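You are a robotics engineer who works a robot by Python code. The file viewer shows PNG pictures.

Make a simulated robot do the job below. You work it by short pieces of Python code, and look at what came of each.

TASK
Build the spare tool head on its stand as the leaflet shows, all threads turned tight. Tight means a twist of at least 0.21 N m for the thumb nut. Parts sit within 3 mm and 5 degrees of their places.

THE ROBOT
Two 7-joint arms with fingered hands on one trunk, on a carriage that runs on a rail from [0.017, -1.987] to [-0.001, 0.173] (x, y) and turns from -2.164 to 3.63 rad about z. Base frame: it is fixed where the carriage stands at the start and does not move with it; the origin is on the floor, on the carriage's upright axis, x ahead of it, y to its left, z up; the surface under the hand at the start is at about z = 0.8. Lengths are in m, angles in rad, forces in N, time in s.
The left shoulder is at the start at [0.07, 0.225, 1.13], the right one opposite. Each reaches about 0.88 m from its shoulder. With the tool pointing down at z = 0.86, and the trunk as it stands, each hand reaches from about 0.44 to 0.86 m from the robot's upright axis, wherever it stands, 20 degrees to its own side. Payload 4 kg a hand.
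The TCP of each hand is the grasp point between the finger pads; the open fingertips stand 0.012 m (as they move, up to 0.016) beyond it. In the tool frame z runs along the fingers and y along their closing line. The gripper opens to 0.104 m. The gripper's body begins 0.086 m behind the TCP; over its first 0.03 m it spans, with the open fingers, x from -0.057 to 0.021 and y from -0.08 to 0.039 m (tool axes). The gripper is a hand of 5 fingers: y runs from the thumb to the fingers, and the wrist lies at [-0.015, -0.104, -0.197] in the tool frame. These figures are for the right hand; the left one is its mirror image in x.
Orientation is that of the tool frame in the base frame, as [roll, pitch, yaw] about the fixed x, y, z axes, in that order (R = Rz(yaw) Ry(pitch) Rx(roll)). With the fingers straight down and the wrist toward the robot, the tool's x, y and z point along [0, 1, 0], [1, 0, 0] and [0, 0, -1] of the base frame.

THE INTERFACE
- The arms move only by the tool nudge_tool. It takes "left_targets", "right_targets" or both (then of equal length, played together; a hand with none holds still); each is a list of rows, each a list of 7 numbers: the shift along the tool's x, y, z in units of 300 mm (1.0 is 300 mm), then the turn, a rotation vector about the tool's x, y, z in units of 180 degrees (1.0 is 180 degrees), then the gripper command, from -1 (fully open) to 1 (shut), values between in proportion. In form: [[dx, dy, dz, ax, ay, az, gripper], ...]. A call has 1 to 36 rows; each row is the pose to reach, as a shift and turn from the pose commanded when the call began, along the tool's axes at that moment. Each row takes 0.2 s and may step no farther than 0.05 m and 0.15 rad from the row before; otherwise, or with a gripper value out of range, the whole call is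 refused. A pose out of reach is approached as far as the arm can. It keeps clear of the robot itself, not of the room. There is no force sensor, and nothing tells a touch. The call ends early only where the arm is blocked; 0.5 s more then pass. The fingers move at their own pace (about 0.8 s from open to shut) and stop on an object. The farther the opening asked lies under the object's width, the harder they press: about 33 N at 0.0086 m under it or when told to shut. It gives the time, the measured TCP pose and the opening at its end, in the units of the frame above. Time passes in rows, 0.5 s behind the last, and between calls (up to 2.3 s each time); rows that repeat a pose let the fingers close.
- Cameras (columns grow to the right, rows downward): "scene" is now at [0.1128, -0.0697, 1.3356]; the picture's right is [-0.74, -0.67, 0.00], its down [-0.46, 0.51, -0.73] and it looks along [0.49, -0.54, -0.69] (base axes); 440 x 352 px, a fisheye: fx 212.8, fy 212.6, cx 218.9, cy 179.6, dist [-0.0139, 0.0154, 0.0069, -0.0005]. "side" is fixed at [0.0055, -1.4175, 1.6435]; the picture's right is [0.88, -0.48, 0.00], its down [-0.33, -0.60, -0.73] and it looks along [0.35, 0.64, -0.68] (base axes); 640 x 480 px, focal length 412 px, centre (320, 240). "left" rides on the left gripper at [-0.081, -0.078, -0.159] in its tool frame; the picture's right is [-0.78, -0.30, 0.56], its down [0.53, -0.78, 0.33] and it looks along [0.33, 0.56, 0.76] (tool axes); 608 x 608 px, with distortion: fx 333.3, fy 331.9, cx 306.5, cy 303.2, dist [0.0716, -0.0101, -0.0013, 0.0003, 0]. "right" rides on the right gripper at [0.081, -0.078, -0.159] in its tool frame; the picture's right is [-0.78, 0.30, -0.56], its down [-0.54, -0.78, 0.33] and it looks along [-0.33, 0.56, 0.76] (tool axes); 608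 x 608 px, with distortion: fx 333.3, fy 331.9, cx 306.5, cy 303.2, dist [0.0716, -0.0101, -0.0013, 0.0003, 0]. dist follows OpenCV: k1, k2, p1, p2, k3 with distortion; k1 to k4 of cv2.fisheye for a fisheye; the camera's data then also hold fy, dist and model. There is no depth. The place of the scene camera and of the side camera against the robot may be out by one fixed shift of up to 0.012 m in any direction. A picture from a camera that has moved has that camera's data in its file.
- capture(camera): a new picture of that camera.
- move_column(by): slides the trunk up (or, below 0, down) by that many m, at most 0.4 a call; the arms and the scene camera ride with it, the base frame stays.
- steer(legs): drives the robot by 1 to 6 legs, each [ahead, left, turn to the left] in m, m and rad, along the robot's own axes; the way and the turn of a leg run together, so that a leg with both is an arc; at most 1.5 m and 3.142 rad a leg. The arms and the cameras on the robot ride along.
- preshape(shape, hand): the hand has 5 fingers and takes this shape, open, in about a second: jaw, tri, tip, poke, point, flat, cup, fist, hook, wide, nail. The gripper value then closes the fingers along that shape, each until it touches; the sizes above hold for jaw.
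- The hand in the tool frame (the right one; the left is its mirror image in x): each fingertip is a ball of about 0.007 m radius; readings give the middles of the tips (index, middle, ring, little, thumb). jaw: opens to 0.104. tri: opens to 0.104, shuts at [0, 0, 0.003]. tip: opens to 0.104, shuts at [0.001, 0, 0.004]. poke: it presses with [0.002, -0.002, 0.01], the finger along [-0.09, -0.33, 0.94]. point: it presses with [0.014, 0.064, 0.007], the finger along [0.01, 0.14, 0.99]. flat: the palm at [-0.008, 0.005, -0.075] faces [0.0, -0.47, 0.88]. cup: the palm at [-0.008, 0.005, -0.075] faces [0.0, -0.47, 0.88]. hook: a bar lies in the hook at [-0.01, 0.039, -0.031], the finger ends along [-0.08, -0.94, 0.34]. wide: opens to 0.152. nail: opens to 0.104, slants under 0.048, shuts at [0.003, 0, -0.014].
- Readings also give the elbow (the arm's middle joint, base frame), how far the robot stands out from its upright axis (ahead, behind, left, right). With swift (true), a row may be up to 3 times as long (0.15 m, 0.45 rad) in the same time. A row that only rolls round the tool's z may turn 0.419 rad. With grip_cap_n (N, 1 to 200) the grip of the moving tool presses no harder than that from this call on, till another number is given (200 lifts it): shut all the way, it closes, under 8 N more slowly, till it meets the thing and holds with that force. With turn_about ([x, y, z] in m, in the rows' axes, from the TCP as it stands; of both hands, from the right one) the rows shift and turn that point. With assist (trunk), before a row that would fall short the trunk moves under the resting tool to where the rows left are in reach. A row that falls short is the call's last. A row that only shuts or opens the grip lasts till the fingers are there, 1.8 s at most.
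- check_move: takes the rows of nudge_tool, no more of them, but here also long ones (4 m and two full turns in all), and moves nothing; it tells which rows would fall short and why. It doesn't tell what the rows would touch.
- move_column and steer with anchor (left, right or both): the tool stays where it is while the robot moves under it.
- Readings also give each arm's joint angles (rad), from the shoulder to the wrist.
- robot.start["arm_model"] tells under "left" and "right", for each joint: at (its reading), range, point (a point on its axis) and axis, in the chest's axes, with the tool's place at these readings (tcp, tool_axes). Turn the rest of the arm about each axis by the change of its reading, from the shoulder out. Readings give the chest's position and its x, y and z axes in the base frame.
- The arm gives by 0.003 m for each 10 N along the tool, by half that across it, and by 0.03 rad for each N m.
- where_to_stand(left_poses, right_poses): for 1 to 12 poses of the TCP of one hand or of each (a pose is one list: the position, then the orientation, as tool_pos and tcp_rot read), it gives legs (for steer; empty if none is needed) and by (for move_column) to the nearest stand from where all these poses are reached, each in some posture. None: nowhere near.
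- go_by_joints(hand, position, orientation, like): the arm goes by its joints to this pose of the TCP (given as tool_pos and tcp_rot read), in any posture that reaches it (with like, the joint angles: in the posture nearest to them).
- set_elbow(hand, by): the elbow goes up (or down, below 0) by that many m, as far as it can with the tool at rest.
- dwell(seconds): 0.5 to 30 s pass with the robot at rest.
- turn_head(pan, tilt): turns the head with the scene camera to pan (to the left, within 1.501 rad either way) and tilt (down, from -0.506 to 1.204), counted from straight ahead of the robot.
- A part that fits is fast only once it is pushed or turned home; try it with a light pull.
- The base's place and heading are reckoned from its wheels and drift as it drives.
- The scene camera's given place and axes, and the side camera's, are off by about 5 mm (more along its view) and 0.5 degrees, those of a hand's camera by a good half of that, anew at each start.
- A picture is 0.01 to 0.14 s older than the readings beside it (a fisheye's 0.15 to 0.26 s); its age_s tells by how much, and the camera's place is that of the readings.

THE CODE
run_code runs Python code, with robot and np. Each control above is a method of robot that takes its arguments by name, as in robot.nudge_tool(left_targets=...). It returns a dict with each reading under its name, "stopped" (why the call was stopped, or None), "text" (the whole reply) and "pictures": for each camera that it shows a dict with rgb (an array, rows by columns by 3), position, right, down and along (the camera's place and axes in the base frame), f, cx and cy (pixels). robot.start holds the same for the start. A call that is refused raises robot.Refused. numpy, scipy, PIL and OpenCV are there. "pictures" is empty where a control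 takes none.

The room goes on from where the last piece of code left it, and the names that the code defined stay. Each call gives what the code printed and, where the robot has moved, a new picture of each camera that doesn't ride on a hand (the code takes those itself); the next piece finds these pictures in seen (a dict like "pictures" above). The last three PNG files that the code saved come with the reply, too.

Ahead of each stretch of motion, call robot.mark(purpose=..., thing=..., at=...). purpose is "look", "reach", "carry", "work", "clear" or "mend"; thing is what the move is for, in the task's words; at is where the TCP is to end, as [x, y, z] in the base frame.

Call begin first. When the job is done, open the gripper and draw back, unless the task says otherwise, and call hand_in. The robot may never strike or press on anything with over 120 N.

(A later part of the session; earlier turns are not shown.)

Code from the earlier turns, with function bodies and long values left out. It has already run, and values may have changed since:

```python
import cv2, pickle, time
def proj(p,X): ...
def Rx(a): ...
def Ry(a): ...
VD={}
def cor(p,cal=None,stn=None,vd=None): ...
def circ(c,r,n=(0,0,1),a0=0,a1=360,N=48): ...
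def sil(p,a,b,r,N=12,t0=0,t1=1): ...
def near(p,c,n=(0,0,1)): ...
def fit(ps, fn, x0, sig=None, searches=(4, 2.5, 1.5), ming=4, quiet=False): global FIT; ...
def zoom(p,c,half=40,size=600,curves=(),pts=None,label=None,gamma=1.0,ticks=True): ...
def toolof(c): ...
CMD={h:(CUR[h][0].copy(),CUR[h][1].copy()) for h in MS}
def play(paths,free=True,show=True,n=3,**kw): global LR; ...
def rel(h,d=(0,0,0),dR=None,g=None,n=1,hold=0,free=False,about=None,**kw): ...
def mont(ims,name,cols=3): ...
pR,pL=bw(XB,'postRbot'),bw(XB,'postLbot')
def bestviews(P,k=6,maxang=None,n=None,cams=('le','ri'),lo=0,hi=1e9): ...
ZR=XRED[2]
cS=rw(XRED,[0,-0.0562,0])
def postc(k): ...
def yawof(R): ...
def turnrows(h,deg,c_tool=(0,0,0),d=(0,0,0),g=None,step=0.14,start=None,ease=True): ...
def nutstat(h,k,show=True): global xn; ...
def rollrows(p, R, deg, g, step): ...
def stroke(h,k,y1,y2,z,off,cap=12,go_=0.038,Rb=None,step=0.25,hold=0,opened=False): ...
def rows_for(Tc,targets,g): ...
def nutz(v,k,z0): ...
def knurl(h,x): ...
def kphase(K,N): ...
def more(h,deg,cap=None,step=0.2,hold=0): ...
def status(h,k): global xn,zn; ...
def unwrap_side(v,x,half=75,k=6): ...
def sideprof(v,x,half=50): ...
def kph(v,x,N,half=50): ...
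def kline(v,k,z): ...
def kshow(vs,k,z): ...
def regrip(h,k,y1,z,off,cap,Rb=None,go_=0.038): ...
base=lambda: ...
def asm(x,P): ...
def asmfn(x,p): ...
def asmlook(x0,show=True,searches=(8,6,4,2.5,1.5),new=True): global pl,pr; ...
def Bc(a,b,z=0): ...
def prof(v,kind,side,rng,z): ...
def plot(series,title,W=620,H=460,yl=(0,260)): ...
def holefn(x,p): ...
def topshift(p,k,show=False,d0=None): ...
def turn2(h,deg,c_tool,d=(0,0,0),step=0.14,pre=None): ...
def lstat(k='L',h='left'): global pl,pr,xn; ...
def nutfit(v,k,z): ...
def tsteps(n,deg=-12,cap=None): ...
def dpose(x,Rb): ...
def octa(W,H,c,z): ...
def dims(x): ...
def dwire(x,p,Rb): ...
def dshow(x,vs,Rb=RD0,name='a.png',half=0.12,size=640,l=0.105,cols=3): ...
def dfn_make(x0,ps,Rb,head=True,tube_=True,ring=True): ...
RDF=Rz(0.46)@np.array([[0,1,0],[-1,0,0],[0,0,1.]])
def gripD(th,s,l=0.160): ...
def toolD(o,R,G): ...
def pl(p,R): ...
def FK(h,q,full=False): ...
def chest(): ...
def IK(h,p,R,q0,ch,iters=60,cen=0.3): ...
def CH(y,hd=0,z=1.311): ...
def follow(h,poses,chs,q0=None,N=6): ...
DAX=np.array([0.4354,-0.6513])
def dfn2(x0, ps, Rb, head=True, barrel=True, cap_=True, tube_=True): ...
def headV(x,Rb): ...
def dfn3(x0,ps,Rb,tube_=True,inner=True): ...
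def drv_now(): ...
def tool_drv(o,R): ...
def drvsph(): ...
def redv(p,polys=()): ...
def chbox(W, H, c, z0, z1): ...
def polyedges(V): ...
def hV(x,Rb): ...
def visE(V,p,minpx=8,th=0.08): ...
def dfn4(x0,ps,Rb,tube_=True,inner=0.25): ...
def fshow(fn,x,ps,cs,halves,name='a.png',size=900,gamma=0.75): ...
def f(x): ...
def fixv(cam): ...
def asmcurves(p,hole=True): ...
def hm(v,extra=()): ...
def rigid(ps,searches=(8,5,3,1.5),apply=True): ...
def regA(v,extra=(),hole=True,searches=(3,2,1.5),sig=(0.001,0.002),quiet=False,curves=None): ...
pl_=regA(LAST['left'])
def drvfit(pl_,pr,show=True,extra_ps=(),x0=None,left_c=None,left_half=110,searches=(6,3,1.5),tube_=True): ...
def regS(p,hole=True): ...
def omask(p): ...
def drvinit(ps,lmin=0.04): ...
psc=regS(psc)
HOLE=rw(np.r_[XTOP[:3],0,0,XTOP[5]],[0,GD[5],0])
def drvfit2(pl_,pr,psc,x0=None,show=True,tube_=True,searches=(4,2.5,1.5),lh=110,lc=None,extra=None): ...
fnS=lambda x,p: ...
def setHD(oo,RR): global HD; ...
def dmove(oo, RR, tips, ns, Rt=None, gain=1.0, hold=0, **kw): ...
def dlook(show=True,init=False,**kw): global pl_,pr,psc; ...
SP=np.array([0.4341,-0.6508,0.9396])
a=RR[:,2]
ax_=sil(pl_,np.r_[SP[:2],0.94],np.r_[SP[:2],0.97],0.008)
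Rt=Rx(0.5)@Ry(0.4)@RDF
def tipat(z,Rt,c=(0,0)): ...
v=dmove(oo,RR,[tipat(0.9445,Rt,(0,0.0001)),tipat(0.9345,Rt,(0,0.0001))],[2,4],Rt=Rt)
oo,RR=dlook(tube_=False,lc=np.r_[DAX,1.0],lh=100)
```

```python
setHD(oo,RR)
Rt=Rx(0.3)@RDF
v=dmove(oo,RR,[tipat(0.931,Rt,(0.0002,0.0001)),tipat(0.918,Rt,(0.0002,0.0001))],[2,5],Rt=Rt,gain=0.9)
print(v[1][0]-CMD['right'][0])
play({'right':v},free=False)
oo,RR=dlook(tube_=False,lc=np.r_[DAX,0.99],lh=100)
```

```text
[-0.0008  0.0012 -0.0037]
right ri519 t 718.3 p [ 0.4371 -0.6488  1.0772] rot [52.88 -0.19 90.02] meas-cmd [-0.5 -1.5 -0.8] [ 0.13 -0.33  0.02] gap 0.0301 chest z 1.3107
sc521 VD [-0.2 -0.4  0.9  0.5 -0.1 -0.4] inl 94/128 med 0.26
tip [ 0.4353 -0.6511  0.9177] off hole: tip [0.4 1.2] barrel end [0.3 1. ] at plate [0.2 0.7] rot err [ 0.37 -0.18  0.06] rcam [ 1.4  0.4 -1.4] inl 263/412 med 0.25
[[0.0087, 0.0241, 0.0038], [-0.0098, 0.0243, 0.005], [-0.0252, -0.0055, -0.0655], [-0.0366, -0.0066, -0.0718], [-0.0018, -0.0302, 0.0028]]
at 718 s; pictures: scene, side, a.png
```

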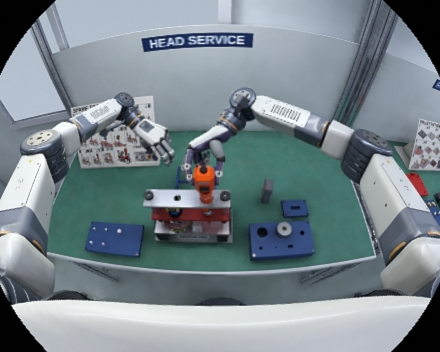

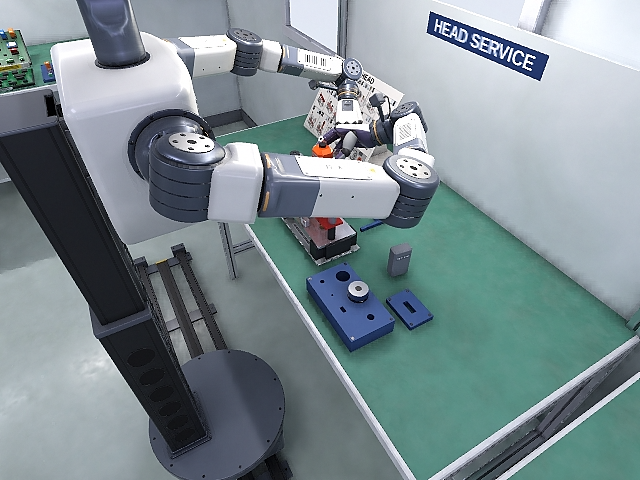

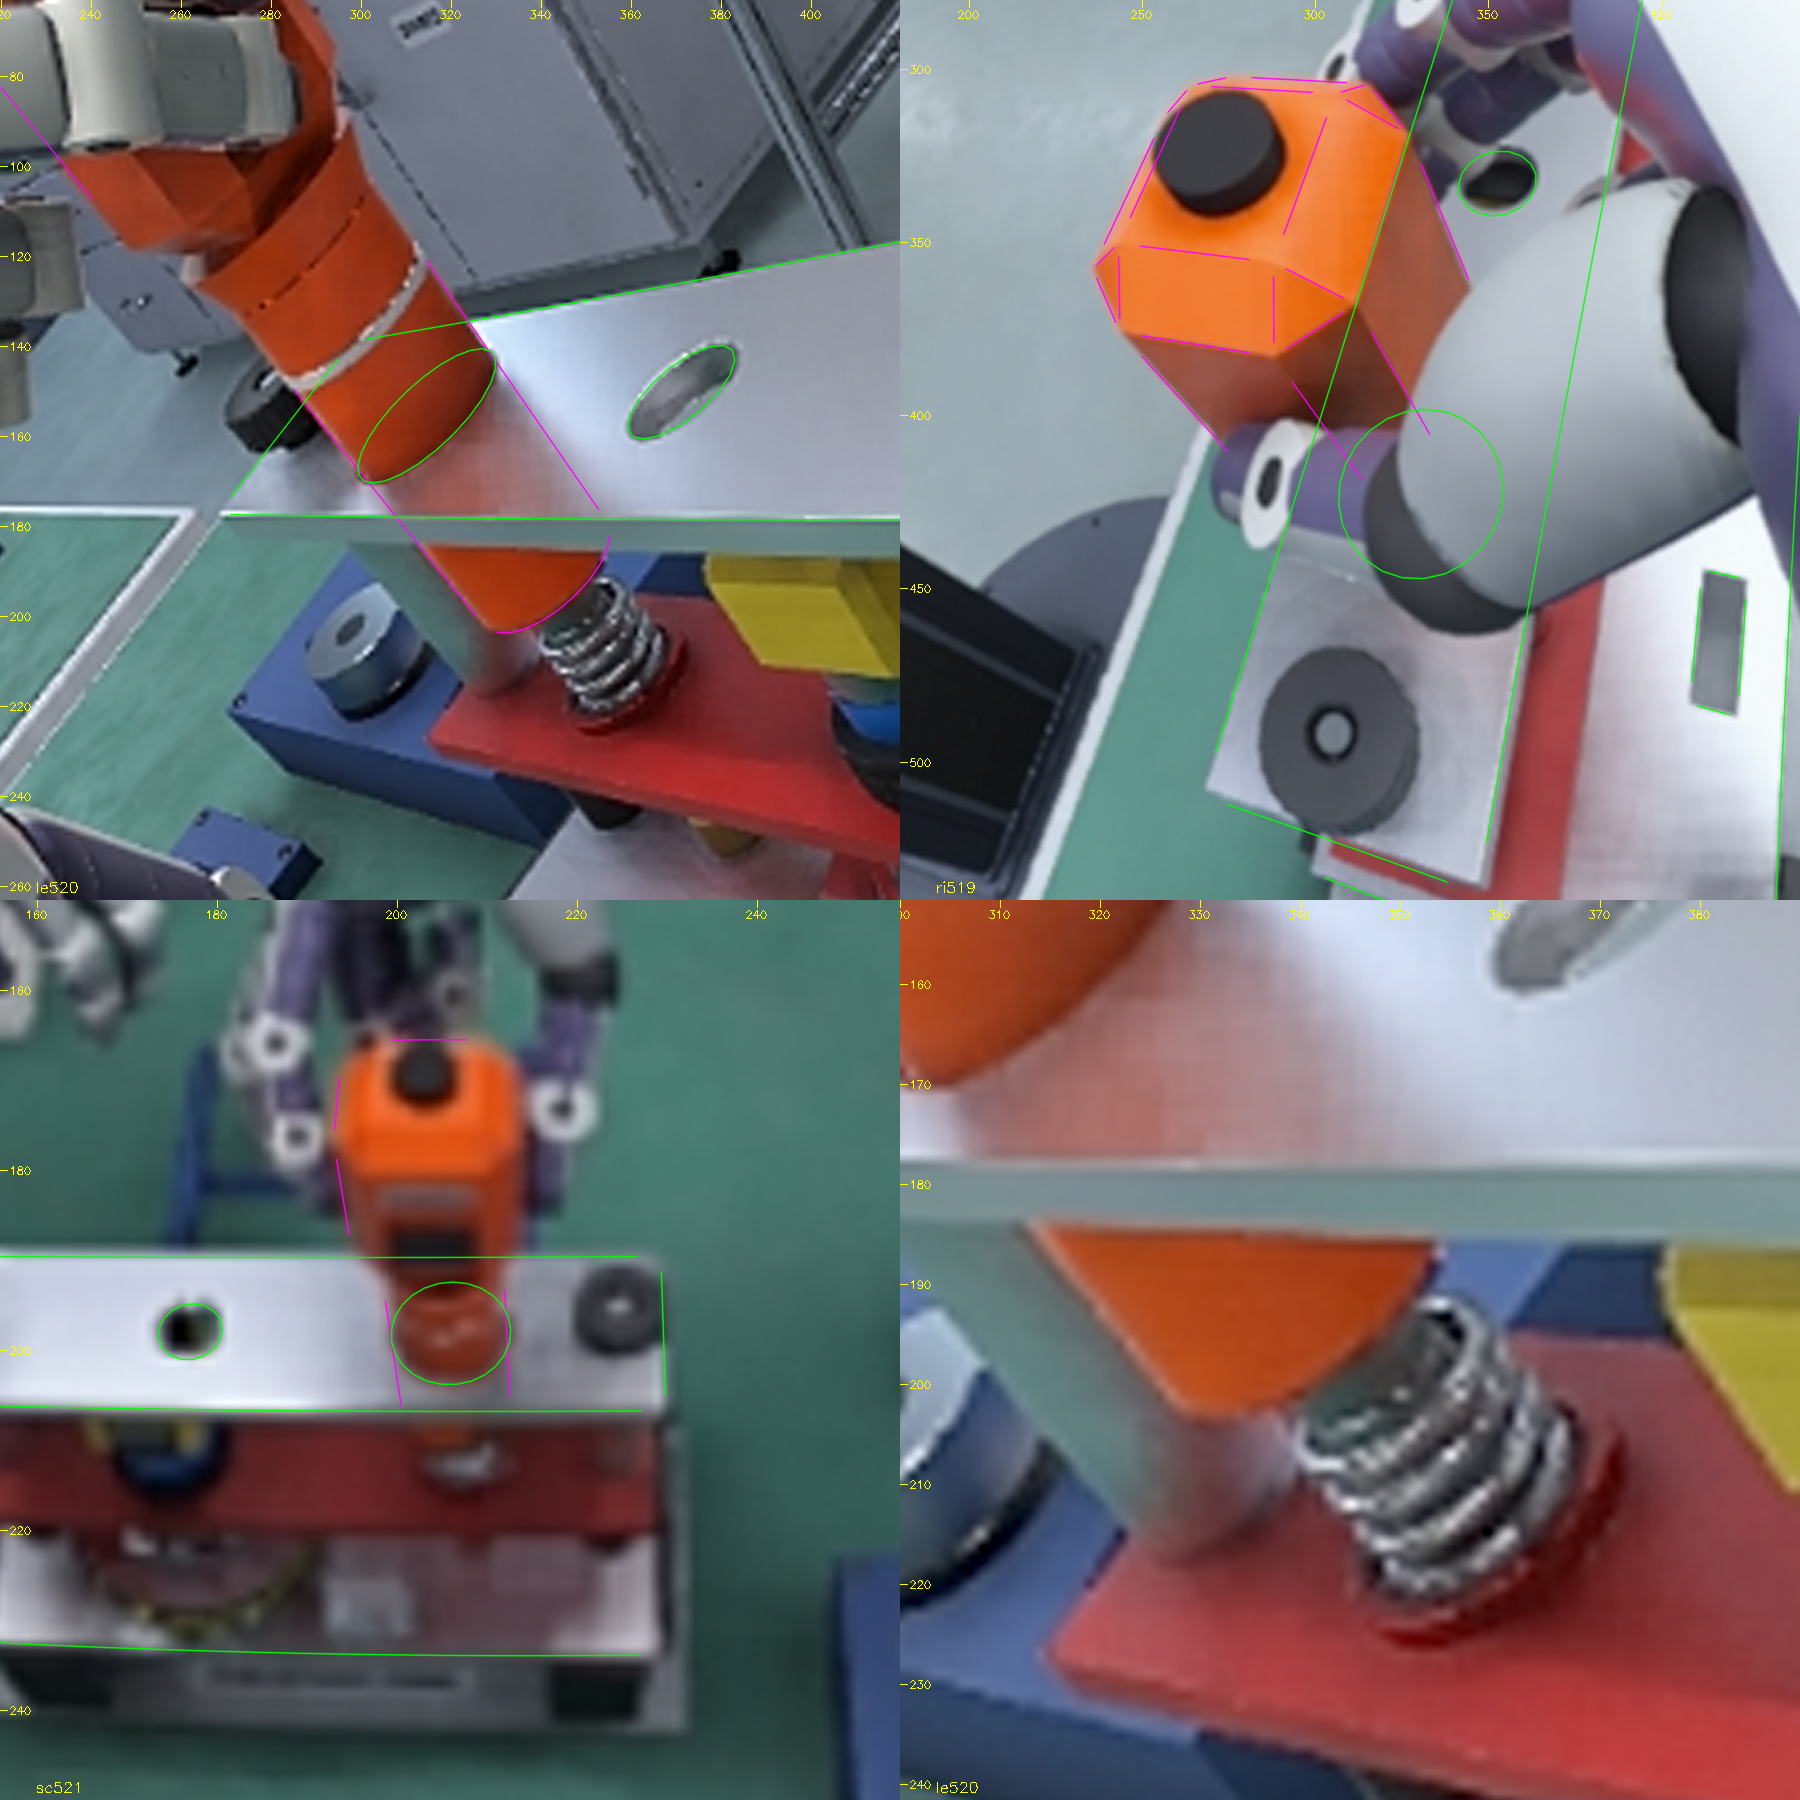

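```python
setHD(oo,RR)
rel('right',(0,0,-0.0155),n=6)
oo,RR=dlook(tube_=False,lc=np.r_[DAX,0.99],lh=100)
```

```text
right ri522 t 720.0 p [ 0.4386 -0.6483  1.0731] rot [52.88 -1.14 90.23] meas-cmd [ 1.  -1.  10.7] [ 1.08 -0.33  0.22] gap 0.0318 chest z 1.3104
sc524 VD [-0.3  0.3  1.   0.6 -0.1 -0.5] inl 93/128 med 0.25
tip [ 0.4355 -0.6506  0.9143] off hole: tip [0.6 1.7] barrel end [0.  1.6] at plate [-0.7  1.4] rot err [ 0.2  -0.86 -2.7 ] rcam [ 1.7 -0.3  1.8] inl 257/376 med 0.16
[[0.0097, 0.0241, 0.0023], [-0.0085, 0.0226, 0.0043], [-0.0252, -0.0055, -0.0655], [-0.0366, -0.0066, -0.0718], [0.0031, -0.0308, 0.003]]
at 720 s; pictures: scene, side, a.png
```

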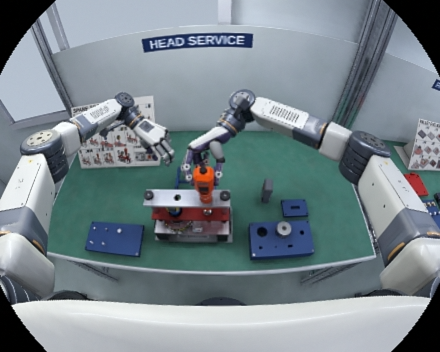

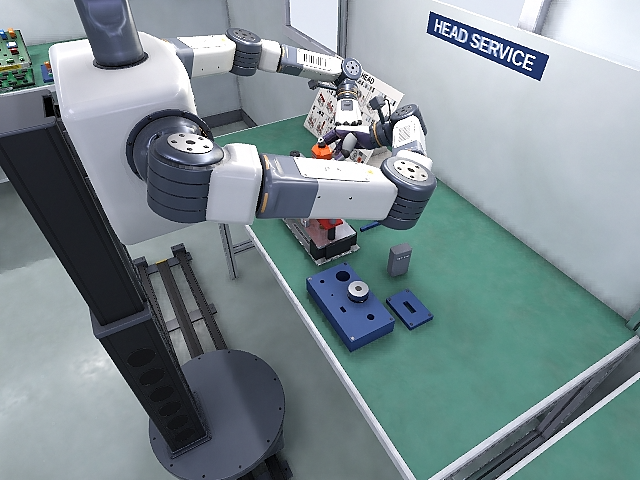

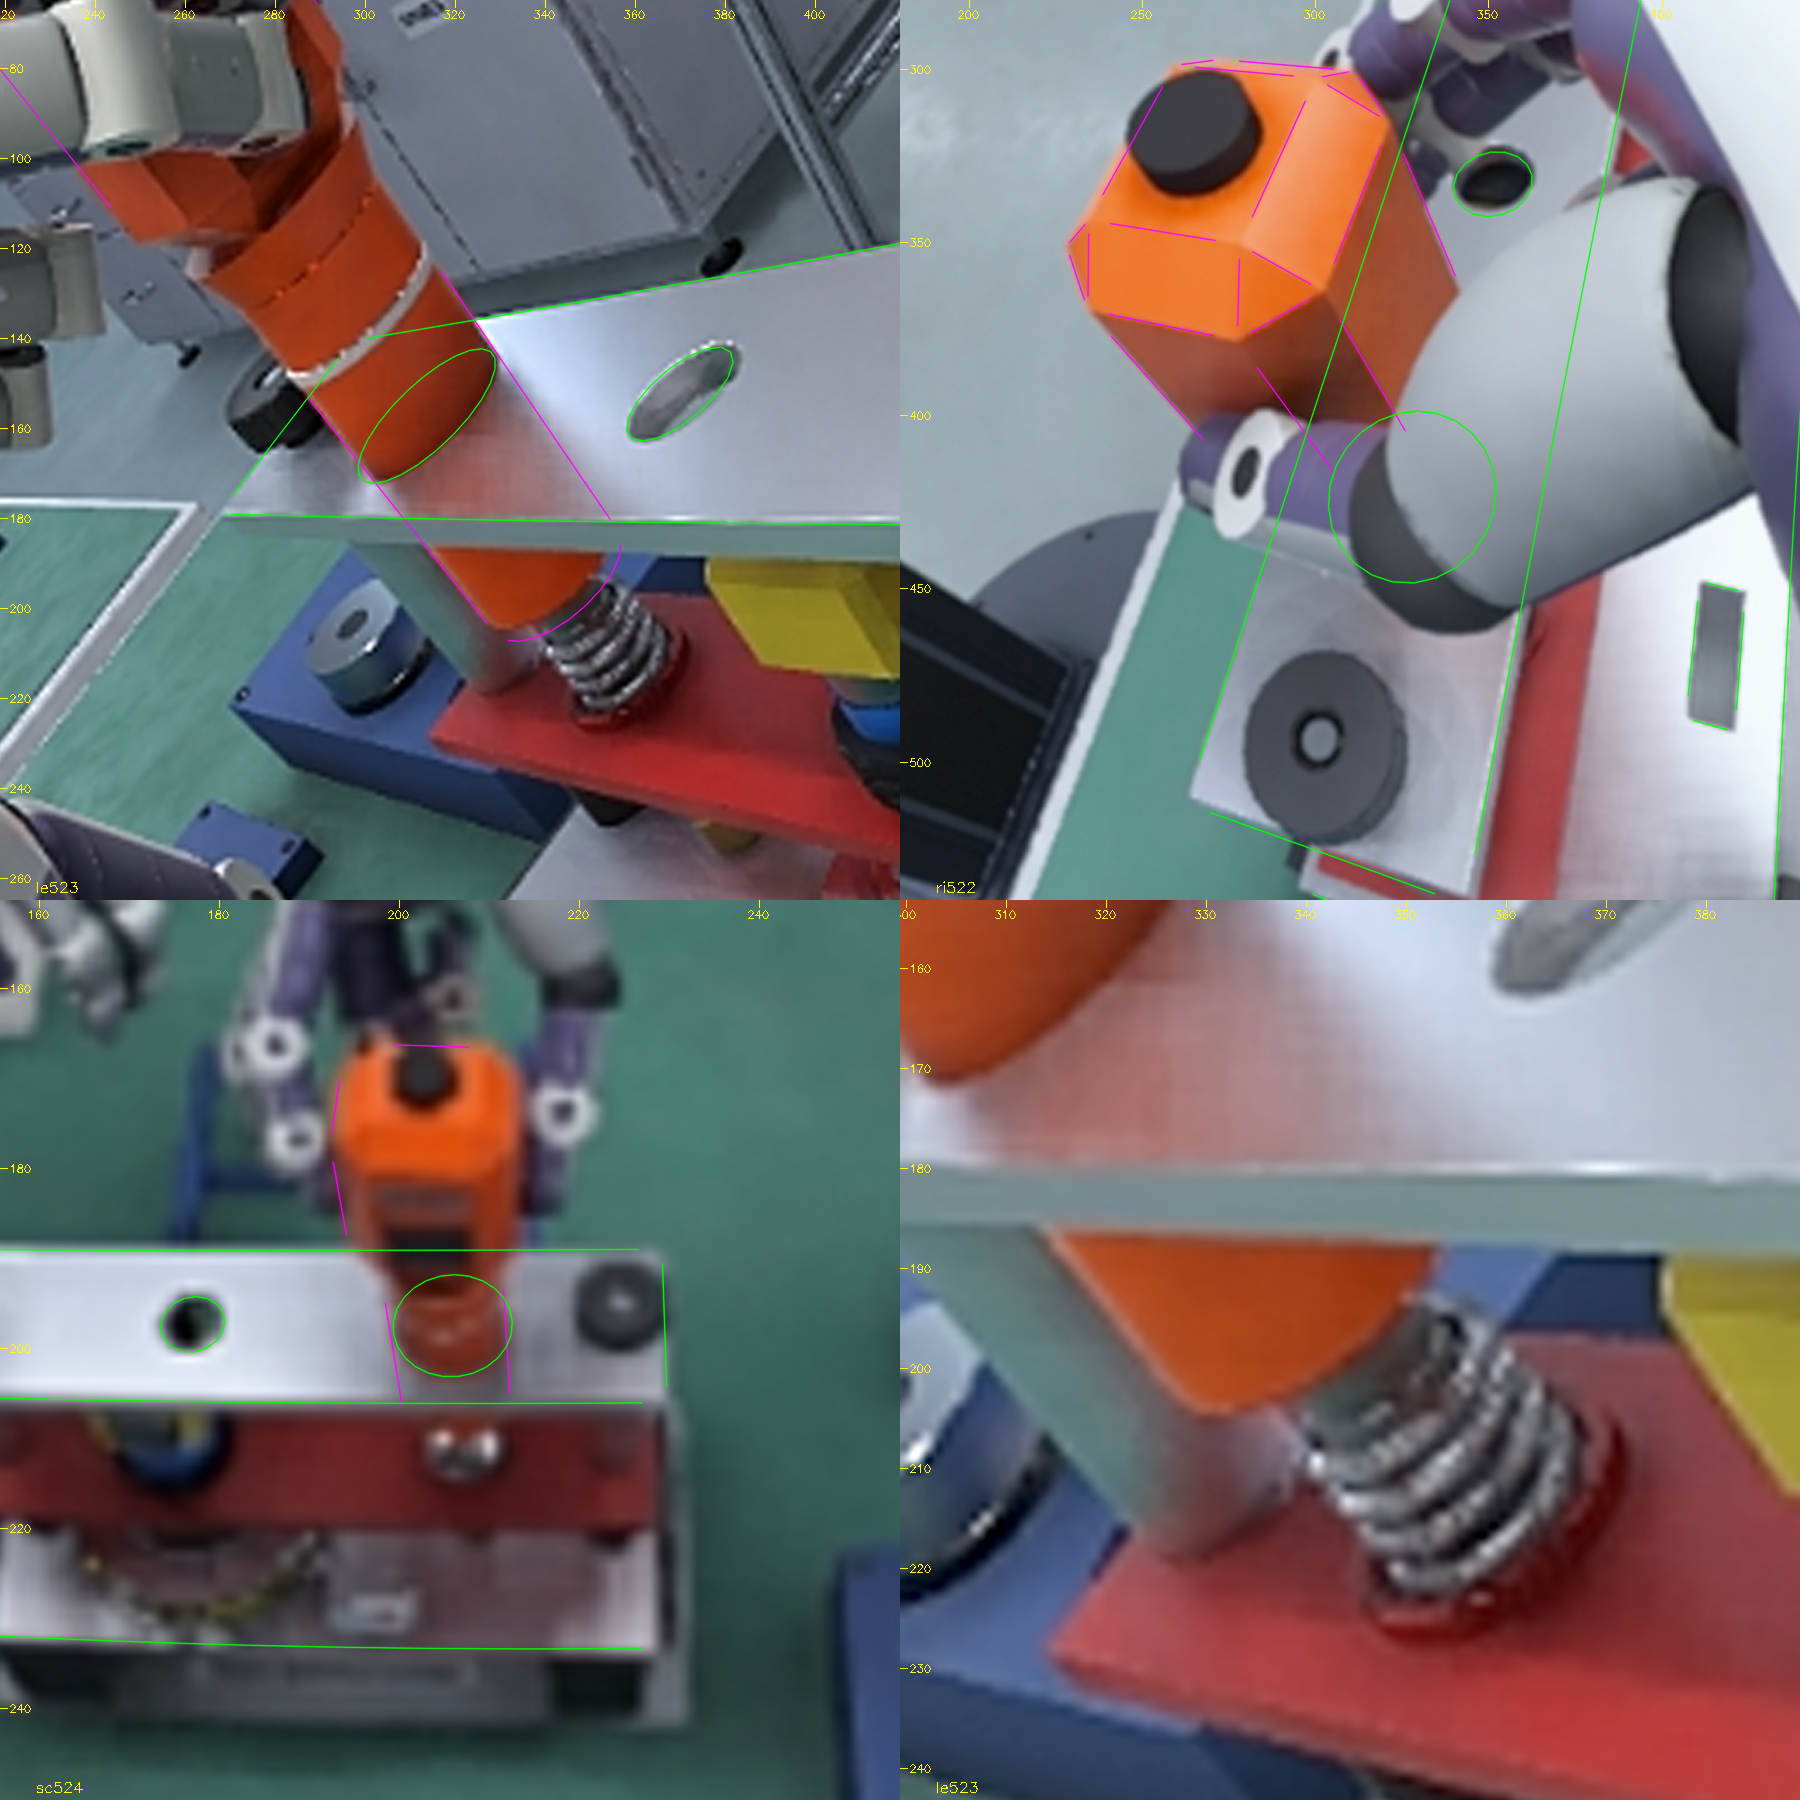

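```python
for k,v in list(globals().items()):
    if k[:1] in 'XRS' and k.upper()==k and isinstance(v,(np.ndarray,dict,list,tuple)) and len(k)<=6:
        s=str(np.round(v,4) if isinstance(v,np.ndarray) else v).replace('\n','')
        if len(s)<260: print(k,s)
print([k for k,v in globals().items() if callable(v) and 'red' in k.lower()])
print(cS,pL,pR)
bv=bestviews(np.r_[DAX,ZR],14,n=np.array([0,0,1.]),lo=195,hi=300);print(bv)
```

```text
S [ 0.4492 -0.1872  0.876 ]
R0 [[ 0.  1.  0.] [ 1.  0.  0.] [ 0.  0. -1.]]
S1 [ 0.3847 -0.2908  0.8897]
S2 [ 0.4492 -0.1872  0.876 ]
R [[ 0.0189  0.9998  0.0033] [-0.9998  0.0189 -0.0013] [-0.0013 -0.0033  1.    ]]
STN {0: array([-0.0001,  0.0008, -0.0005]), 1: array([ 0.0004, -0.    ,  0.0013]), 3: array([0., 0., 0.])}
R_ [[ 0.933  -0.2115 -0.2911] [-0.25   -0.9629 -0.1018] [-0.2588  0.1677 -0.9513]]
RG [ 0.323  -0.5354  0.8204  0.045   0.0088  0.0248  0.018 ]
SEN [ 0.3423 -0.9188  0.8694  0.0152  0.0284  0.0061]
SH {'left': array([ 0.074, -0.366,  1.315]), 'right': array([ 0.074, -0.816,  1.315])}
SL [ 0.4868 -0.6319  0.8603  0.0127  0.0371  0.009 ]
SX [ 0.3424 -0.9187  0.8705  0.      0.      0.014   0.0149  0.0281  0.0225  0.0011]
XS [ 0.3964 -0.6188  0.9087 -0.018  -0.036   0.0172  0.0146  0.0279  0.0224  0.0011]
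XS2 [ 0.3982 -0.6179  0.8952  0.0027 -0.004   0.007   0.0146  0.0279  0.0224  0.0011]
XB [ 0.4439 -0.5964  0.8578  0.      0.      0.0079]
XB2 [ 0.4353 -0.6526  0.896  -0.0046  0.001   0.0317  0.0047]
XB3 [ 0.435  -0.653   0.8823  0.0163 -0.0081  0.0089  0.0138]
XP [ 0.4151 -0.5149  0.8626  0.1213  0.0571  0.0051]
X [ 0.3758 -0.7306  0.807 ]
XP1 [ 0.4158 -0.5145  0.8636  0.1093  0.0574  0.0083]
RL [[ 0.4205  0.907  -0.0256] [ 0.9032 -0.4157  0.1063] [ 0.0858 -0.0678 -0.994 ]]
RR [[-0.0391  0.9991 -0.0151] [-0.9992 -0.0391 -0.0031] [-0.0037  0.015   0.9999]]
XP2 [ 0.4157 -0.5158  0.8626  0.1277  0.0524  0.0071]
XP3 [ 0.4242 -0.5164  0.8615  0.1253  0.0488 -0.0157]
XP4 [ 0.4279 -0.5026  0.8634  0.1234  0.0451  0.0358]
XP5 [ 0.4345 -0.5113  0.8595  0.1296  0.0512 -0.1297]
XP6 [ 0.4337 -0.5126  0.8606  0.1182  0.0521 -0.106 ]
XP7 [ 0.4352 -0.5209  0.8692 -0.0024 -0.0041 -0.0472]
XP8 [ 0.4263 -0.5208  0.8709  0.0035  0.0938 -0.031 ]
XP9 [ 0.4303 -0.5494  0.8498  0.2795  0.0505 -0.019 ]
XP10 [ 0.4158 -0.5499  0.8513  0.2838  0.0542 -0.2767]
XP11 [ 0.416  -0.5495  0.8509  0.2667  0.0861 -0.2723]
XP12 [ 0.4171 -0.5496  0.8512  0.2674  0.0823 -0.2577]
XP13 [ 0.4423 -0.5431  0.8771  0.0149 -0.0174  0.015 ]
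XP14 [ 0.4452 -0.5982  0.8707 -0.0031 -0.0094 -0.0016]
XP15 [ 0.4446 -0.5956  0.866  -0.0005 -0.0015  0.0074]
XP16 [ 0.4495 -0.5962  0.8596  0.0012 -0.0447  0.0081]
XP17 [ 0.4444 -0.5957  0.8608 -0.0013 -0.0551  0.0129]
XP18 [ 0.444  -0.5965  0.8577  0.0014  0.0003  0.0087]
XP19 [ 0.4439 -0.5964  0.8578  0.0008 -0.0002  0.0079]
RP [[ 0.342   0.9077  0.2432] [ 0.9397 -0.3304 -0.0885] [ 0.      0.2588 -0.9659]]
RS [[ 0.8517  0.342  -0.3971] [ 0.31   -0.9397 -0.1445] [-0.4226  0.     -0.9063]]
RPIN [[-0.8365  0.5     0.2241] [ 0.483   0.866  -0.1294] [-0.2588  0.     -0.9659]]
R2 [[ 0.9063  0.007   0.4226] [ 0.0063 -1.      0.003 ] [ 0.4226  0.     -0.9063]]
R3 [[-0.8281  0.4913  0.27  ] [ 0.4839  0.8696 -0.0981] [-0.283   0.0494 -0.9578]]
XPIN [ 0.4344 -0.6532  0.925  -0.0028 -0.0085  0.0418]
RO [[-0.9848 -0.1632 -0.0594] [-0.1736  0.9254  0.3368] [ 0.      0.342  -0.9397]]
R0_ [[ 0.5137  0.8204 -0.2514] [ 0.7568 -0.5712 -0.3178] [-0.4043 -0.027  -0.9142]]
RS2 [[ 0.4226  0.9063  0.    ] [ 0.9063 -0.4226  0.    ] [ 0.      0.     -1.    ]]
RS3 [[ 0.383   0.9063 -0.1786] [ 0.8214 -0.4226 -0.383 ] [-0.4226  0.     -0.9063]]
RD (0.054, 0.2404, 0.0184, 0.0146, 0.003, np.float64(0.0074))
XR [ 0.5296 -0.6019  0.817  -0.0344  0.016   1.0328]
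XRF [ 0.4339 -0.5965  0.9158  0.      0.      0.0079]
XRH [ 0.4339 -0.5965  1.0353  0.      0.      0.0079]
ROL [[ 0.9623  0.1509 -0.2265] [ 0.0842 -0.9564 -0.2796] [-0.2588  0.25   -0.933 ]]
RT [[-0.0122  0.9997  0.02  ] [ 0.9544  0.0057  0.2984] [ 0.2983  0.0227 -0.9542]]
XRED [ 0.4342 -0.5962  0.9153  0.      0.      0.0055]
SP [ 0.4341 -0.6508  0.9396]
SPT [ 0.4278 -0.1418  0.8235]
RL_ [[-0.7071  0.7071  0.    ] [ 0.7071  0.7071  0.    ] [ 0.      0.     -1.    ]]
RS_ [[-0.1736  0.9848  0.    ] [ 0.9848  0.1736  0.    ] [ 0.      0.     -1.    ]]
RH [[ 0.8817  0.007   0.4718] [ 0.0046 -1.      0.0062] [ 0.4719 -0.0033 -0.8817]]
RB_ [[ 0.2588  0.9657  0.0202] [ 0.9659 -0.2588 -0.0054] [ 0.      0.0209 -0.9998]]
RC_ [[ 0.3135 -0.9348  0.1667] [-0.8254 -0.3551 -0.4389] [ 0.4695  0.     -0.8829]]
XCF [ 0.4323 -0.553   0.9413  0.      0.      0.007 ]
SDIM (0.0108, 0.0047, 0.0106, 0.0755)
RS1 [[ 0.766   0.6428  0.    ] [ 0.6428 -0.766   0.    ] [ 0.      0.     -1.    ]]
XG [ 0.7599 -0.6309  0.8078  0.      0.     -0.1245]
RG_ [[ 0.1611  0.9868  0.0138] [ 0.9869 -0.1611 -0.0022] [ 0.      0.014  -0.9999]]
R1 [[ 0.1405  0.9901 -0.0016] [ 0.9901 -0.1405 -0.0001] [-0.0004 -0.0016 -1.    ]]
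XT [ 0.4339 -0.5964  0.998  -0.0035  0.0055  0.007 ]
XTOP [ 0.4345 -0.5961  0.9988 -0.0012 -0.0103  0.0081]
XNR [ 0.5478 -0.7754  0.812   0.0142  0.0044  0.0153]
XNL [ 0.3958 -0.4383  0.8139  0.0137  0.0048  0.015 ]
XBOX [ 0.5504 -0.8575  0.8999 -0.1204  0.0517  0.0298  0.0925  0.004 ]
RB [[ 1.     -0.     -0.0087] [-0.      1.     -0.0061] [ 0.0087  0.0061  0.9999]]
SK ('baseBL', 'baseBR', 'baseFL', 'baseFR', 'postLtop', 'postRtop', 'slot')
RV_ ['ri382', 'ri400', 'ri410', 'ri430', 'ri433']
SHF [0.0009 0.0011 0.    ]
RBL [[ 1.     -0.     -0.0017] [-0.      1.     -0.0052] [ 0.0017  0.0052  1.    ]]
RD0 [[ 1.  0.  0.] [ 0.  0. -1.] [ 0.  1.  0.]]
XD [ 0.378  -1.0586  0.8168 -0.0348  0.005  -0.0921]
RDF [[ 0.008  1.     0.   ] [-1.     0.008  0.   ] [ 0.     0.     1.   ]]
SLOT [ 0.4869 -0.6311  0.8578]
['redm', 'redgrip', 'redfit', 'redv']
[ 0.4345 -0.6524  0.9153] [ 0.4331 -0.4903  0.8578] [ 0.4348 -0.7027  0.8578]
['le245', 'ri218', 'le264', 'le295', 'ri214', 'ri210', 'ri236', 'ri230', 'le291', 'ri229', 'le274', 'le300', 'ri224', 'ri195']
at 720 s; pictures: none, as the robot has not moved
```

```python
c0=np.array([0.4345,-0.6524,ZR]);ims=[]
for v in ['ri218','ri214','ri210','ri236','ri230','ri229','ri224','le245','le264']:
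    p=cor(v);L=np.linalg.norm(p['position']-c0);print(v,p['position'].round(3),round(L,3));ims.append(zoom(p,c0,half=0.028*333/L,size=620,gamma=0.8,curves=[circ(c0,0.008)]))
mont(ims,'a.png',3)
```

```text
ri218 [ 0.351 -0.572  1.089] 0.209
ri214 [ 0.351 -0.574  1.168] 0.277
ri210 [ 0.353 -0.575  1.193] 0.3
ri236 [ 0.332 -0.492  1.101] 0.266
ri230 [ 0.335 -0.488  1.132] 0.289
ri229 [ 0.285 -0.824  1.08 ] 0.281
ri224 [ 0.283 -0.824  1.033] 0.258
le245 [ 0.327 -0.685  1.091] 0.209
le264 [ 0.327 -0.561  1.106] 0.237
at 720 s; pictures: a.png
```

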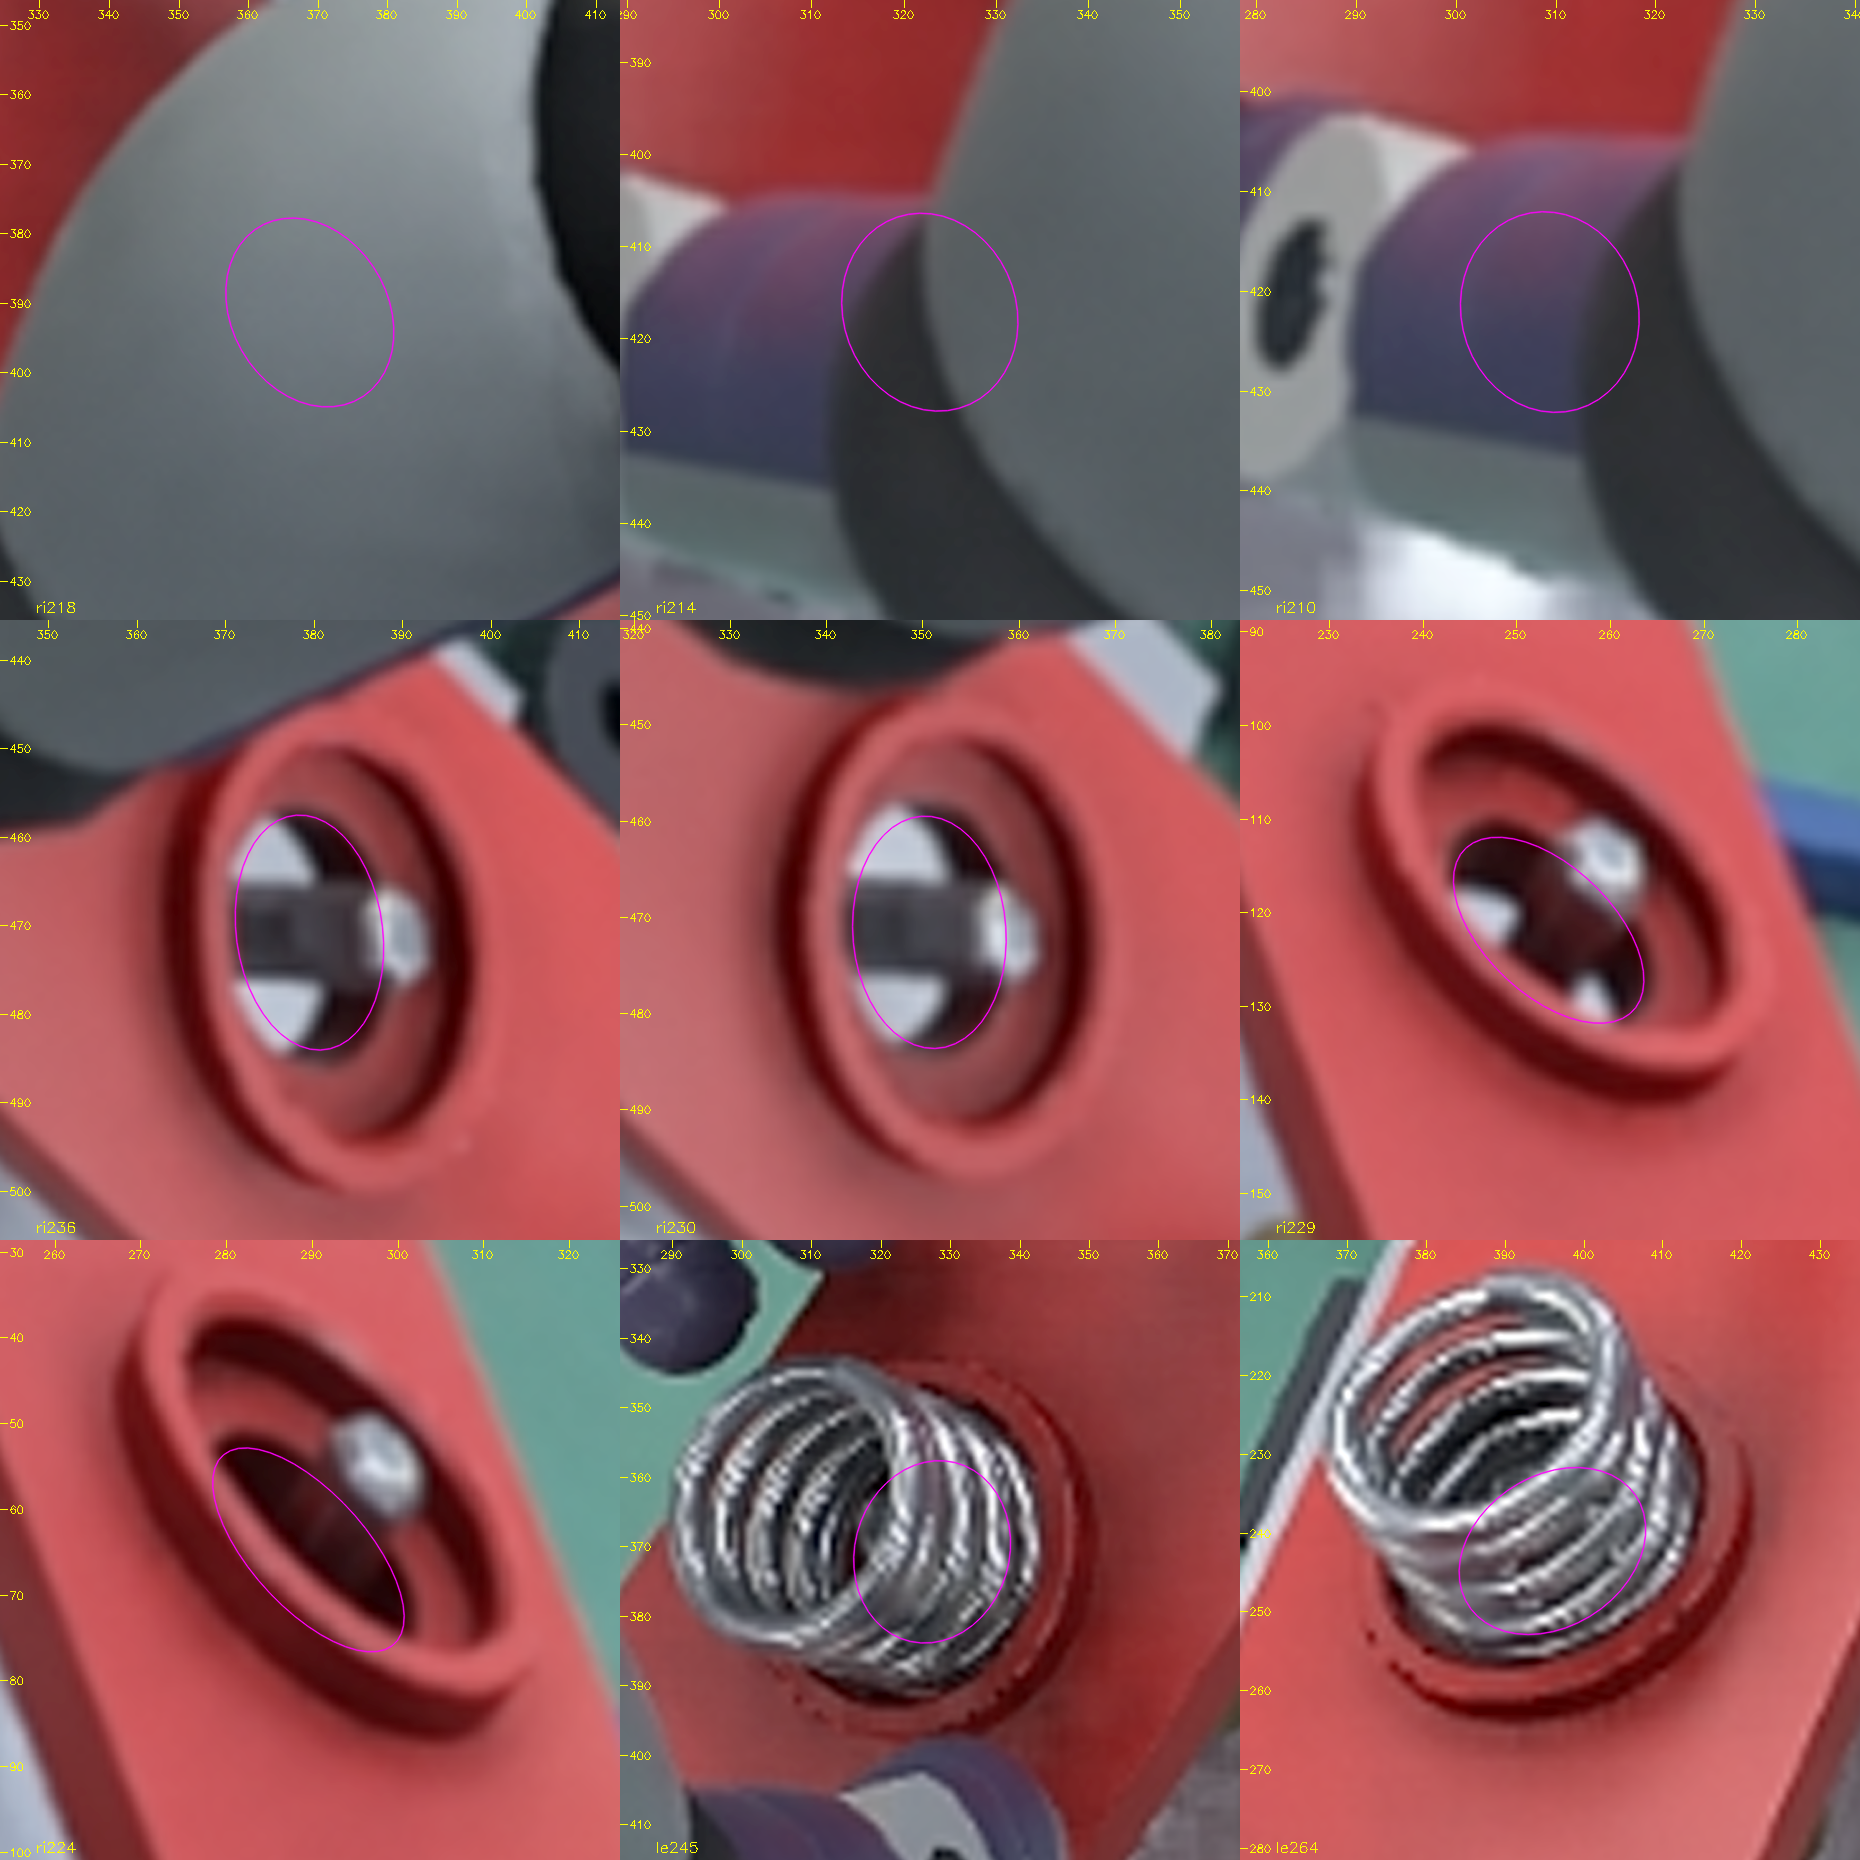

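```python
def latdir(p,c): v=np.r_[c[:2],0]-np.r_[p['position'][:2],0];v/=np.linalg.norm(v);return np.array([-v[1],v[0],0]),v
def lat_cyl(p,z0,z1,r,c=None,sides=(0,1),s=2.0):
    c=HOLE if c is None else c;w,_=latdir(p,c)
    fn=lambda x,q:[sil(q,np.r_[c[:2],z0]+w*x[0],np.r_[c[:2],z1]+w*x[0],x[1],8)[i] for i in sides]
    x=fit([p],fn,[0,r],[0.002,0.0005 if len(sides)==2 else 0],searches=(s,1.2),quiet=True);return x,fn(x,p)
def collar(p):
    w,u=latdir(p,HOLE);n_=near(p,HOLE)
    fn=lambda x,q:[circ(np.r_[HOLE[:2],ZR+x[2]]+w*x[0]+u*x[1],0.0146,a0=n_-85,a1=n_+85,N=24),circ(np.r_[HOLE[:2],ZR+0.003+x[2]]+w*x[0]+u*x[1],0.0146,a0=n_-85,a1=n_+85,N=24)]
    x=fit([p],fn,[0,-0.001,0],[0.002,0.002,0.0003],searches=(1.5,1.0),quiet=True);return x,fn(x,p)
ims=[]
for v in ['le511','le520','le523']:
    p=cor(v);w,u=latdir(p,HOLE);xc,cc=collar(p);cs=list(cc);s=v+' w %s collar lat %.2f depth %.2f'%(w.round(2),xc[0]*1000,xc[1]*1000)
    if v!='le511':
        for z0,z1,sd in [(0.9535,0.957,(0,1)),(1.001,1.007,(0,1)),(1.010,1.019,(0,1))]:
            x_,c_=lat_cyl(p,z0,z1,0.0175,sides=sd);cs+=[(q,1) for q in c_];s+=' | z %.3f lat %.2f r %.2f'%((z0+z1)/2,x_[0]*1000,x_[1]*1000)
    else:
        xh=fit([p],lambda x,q:[circ(HOLE+w*x[0]+u*x[1],x[2],a0=near(p,HOLE)-110,a1=near(p,HOLE)+110,N=30)],[0,0,0.0181],[0.001,0.001,0.0005],searches=(1.5,1),quiet=True);s+=' hole %s'%(xh*1000).round(2)
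    print(s);ims.append(zoom(p,np.r_[DAX,0.965],half=55,size=900,curves=cs,gamma=0.8))
mont(ims[1:],'a.png',2)
```

```text
le511 w [ 0.9  -0.43  0.  ] collar lat -0.14 depth -1.51 hole [-0.01  0.19 18.32]
le520 w [ 0.9  -0.43  0.  ] collar lat 0.43 depth -0.71 | z 0.955 lat -0.24 r 17.70 | z 1.004 lat -0.40 r 17.13 | z 1.014 lat 0.24 r 17.41
le523 w [ 0.91 -0.42  0.  ] collar lat 0.10 depth -1.10 | z 0.955 lat -0.38 r 17.23 | z 1.004 lat -1.12 r 17.52 | z 1.014 lat -1.04 r 17.29
at 720 s; pictures: a.png
```

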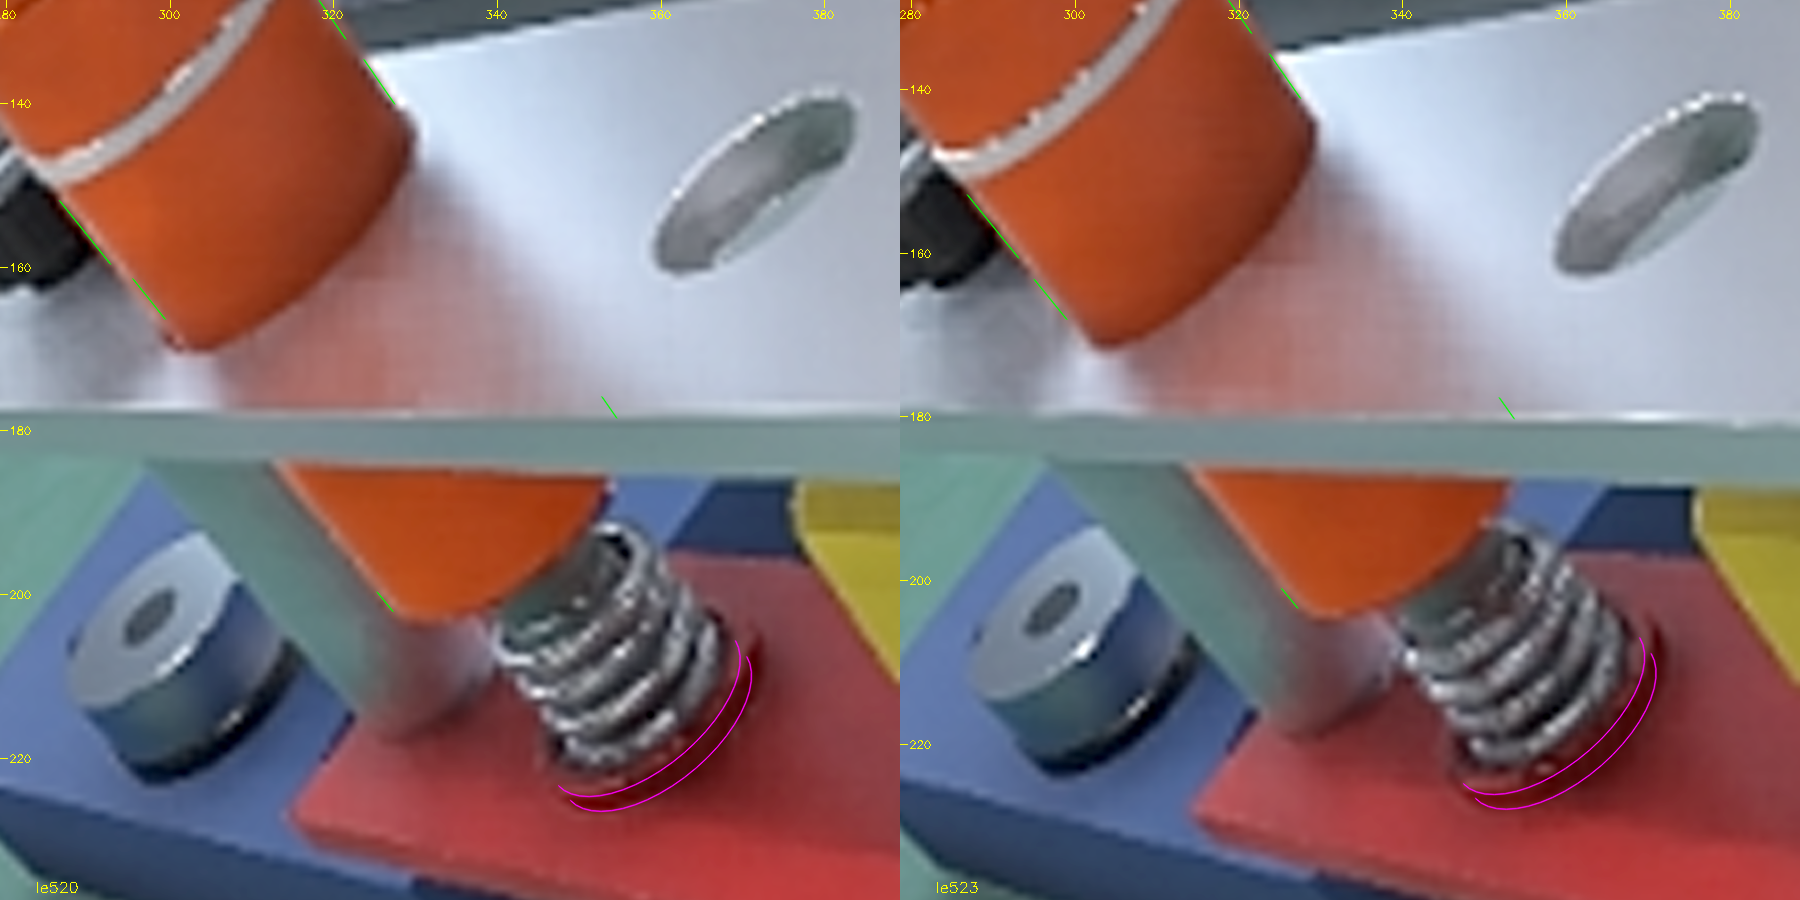

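```python
def ringz(p,z0,lat=0.0,show=None):
    w,u=latdir(p,HOLE);n_=near(p,HOLE)
    fn=lambda x,q:[circ(np.r_[HOLE[:2],x[0]+s*x[2]]+w*x[1]-u*0.0005,0.0177,a0=n_-75,a1=n_+75,N=24) for s in(1,-1)]
    best=None
    im=p['rgb'][...,2].astype(np.float32)
    for z in z0+np.arange(-0.008,0.008,0.0005):
        uu=proj(p,fn([z,lat,0],p)[0]).astype(np.float32);s=cv2.remap(im,uu[:,:1],uu[:,1:],cv2.INTER_LINEAR).mean()
        if best is None or s>best[0]: best=(s,z)
    x=fit([p],fn,[best[1],lat,0.0014],[0.001,0.001,0.0003],searches=(1.0,1.0),quiet=True);return x,fn(x,p)
def botz(p,z0):
    w,u=latdir(p,HOLE);n_=near(p,HOLE)
    fn=lambda x,q:[circ(np.r_[HOLE[:2],x[0]]+w*x[1]-u*0.0007,0.0162,a0=n_-65,a1=n_+70,N=24)]
    x=fit([p],fn,[z0,0],[0.002,0.001],searches=(2.5,1.2),quiet=True);return x,fn(x,p)
ims=[]
for v,vr_,zt in [('le511','ri510',0.9725),('le514','ri513',0.9455),('le517','ri516',0.9347),('le520','ri519',0.9177),('le523','ri522',0.917)]:
    p=cor(v);xr,c1=ringz(p,zt+0.107);s='%s ring z %.4f lat %.2f hw %.2f hand z %.4f'%(v,xr[0],xr[1]*1000,xr[2]*1000,toolof(vr_)[0][2]);c2=[]
    if v in('le511','le520','le523'): xb,c2=botz(p,zt+0.0345);s+=' bottom %.4f lat %.2f'%(xb[0],xb[1]*1000)
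    print(s,(VD[v]*1000).round(1));ims.append(zoom(p,np.r_[DAX,0.985],half=60,size=900,curves=c1+c2+[(c,1) for c in asmcurves(p)],gamma=0.8))
mont(ims[3:],'a.png',2)
```

```text
le511 ring z 1.0788 lat -0.09 hw 1.43 hand z 1.1317 bottom 1.0085 lat 0.13 [-0.4 -1.1 -0.   0.4  0.6 -1.7]
le514 ring z 1.0524 lat 0.07 hw 1.48 hand z 1.1056 [-0.5 -1.1 -0.1  0.4  0.7 -1.8]
le517 ring z 1.0409 lat 0.79 hw 1.38 hand z 1.0943 [-0.8 -1.2 -0.1  0.3  1.4 -1.9]
le520 ring z 1.0238 lat 0.04 hw 1.47 hand z 1.0772 bottom 0.9530 lat 0.10 [-1.  -1.2 -0.1  0.2  1.9 -2.2]
le523 ring z 1.0236 lat -1.04 hw 1.38 hand z 1.0731 bottom 0.9529 lat -0.55 [-1.1 -1.   0.3  0.6  0.9 -2.4]
at 720 s; pictures: a.png
```

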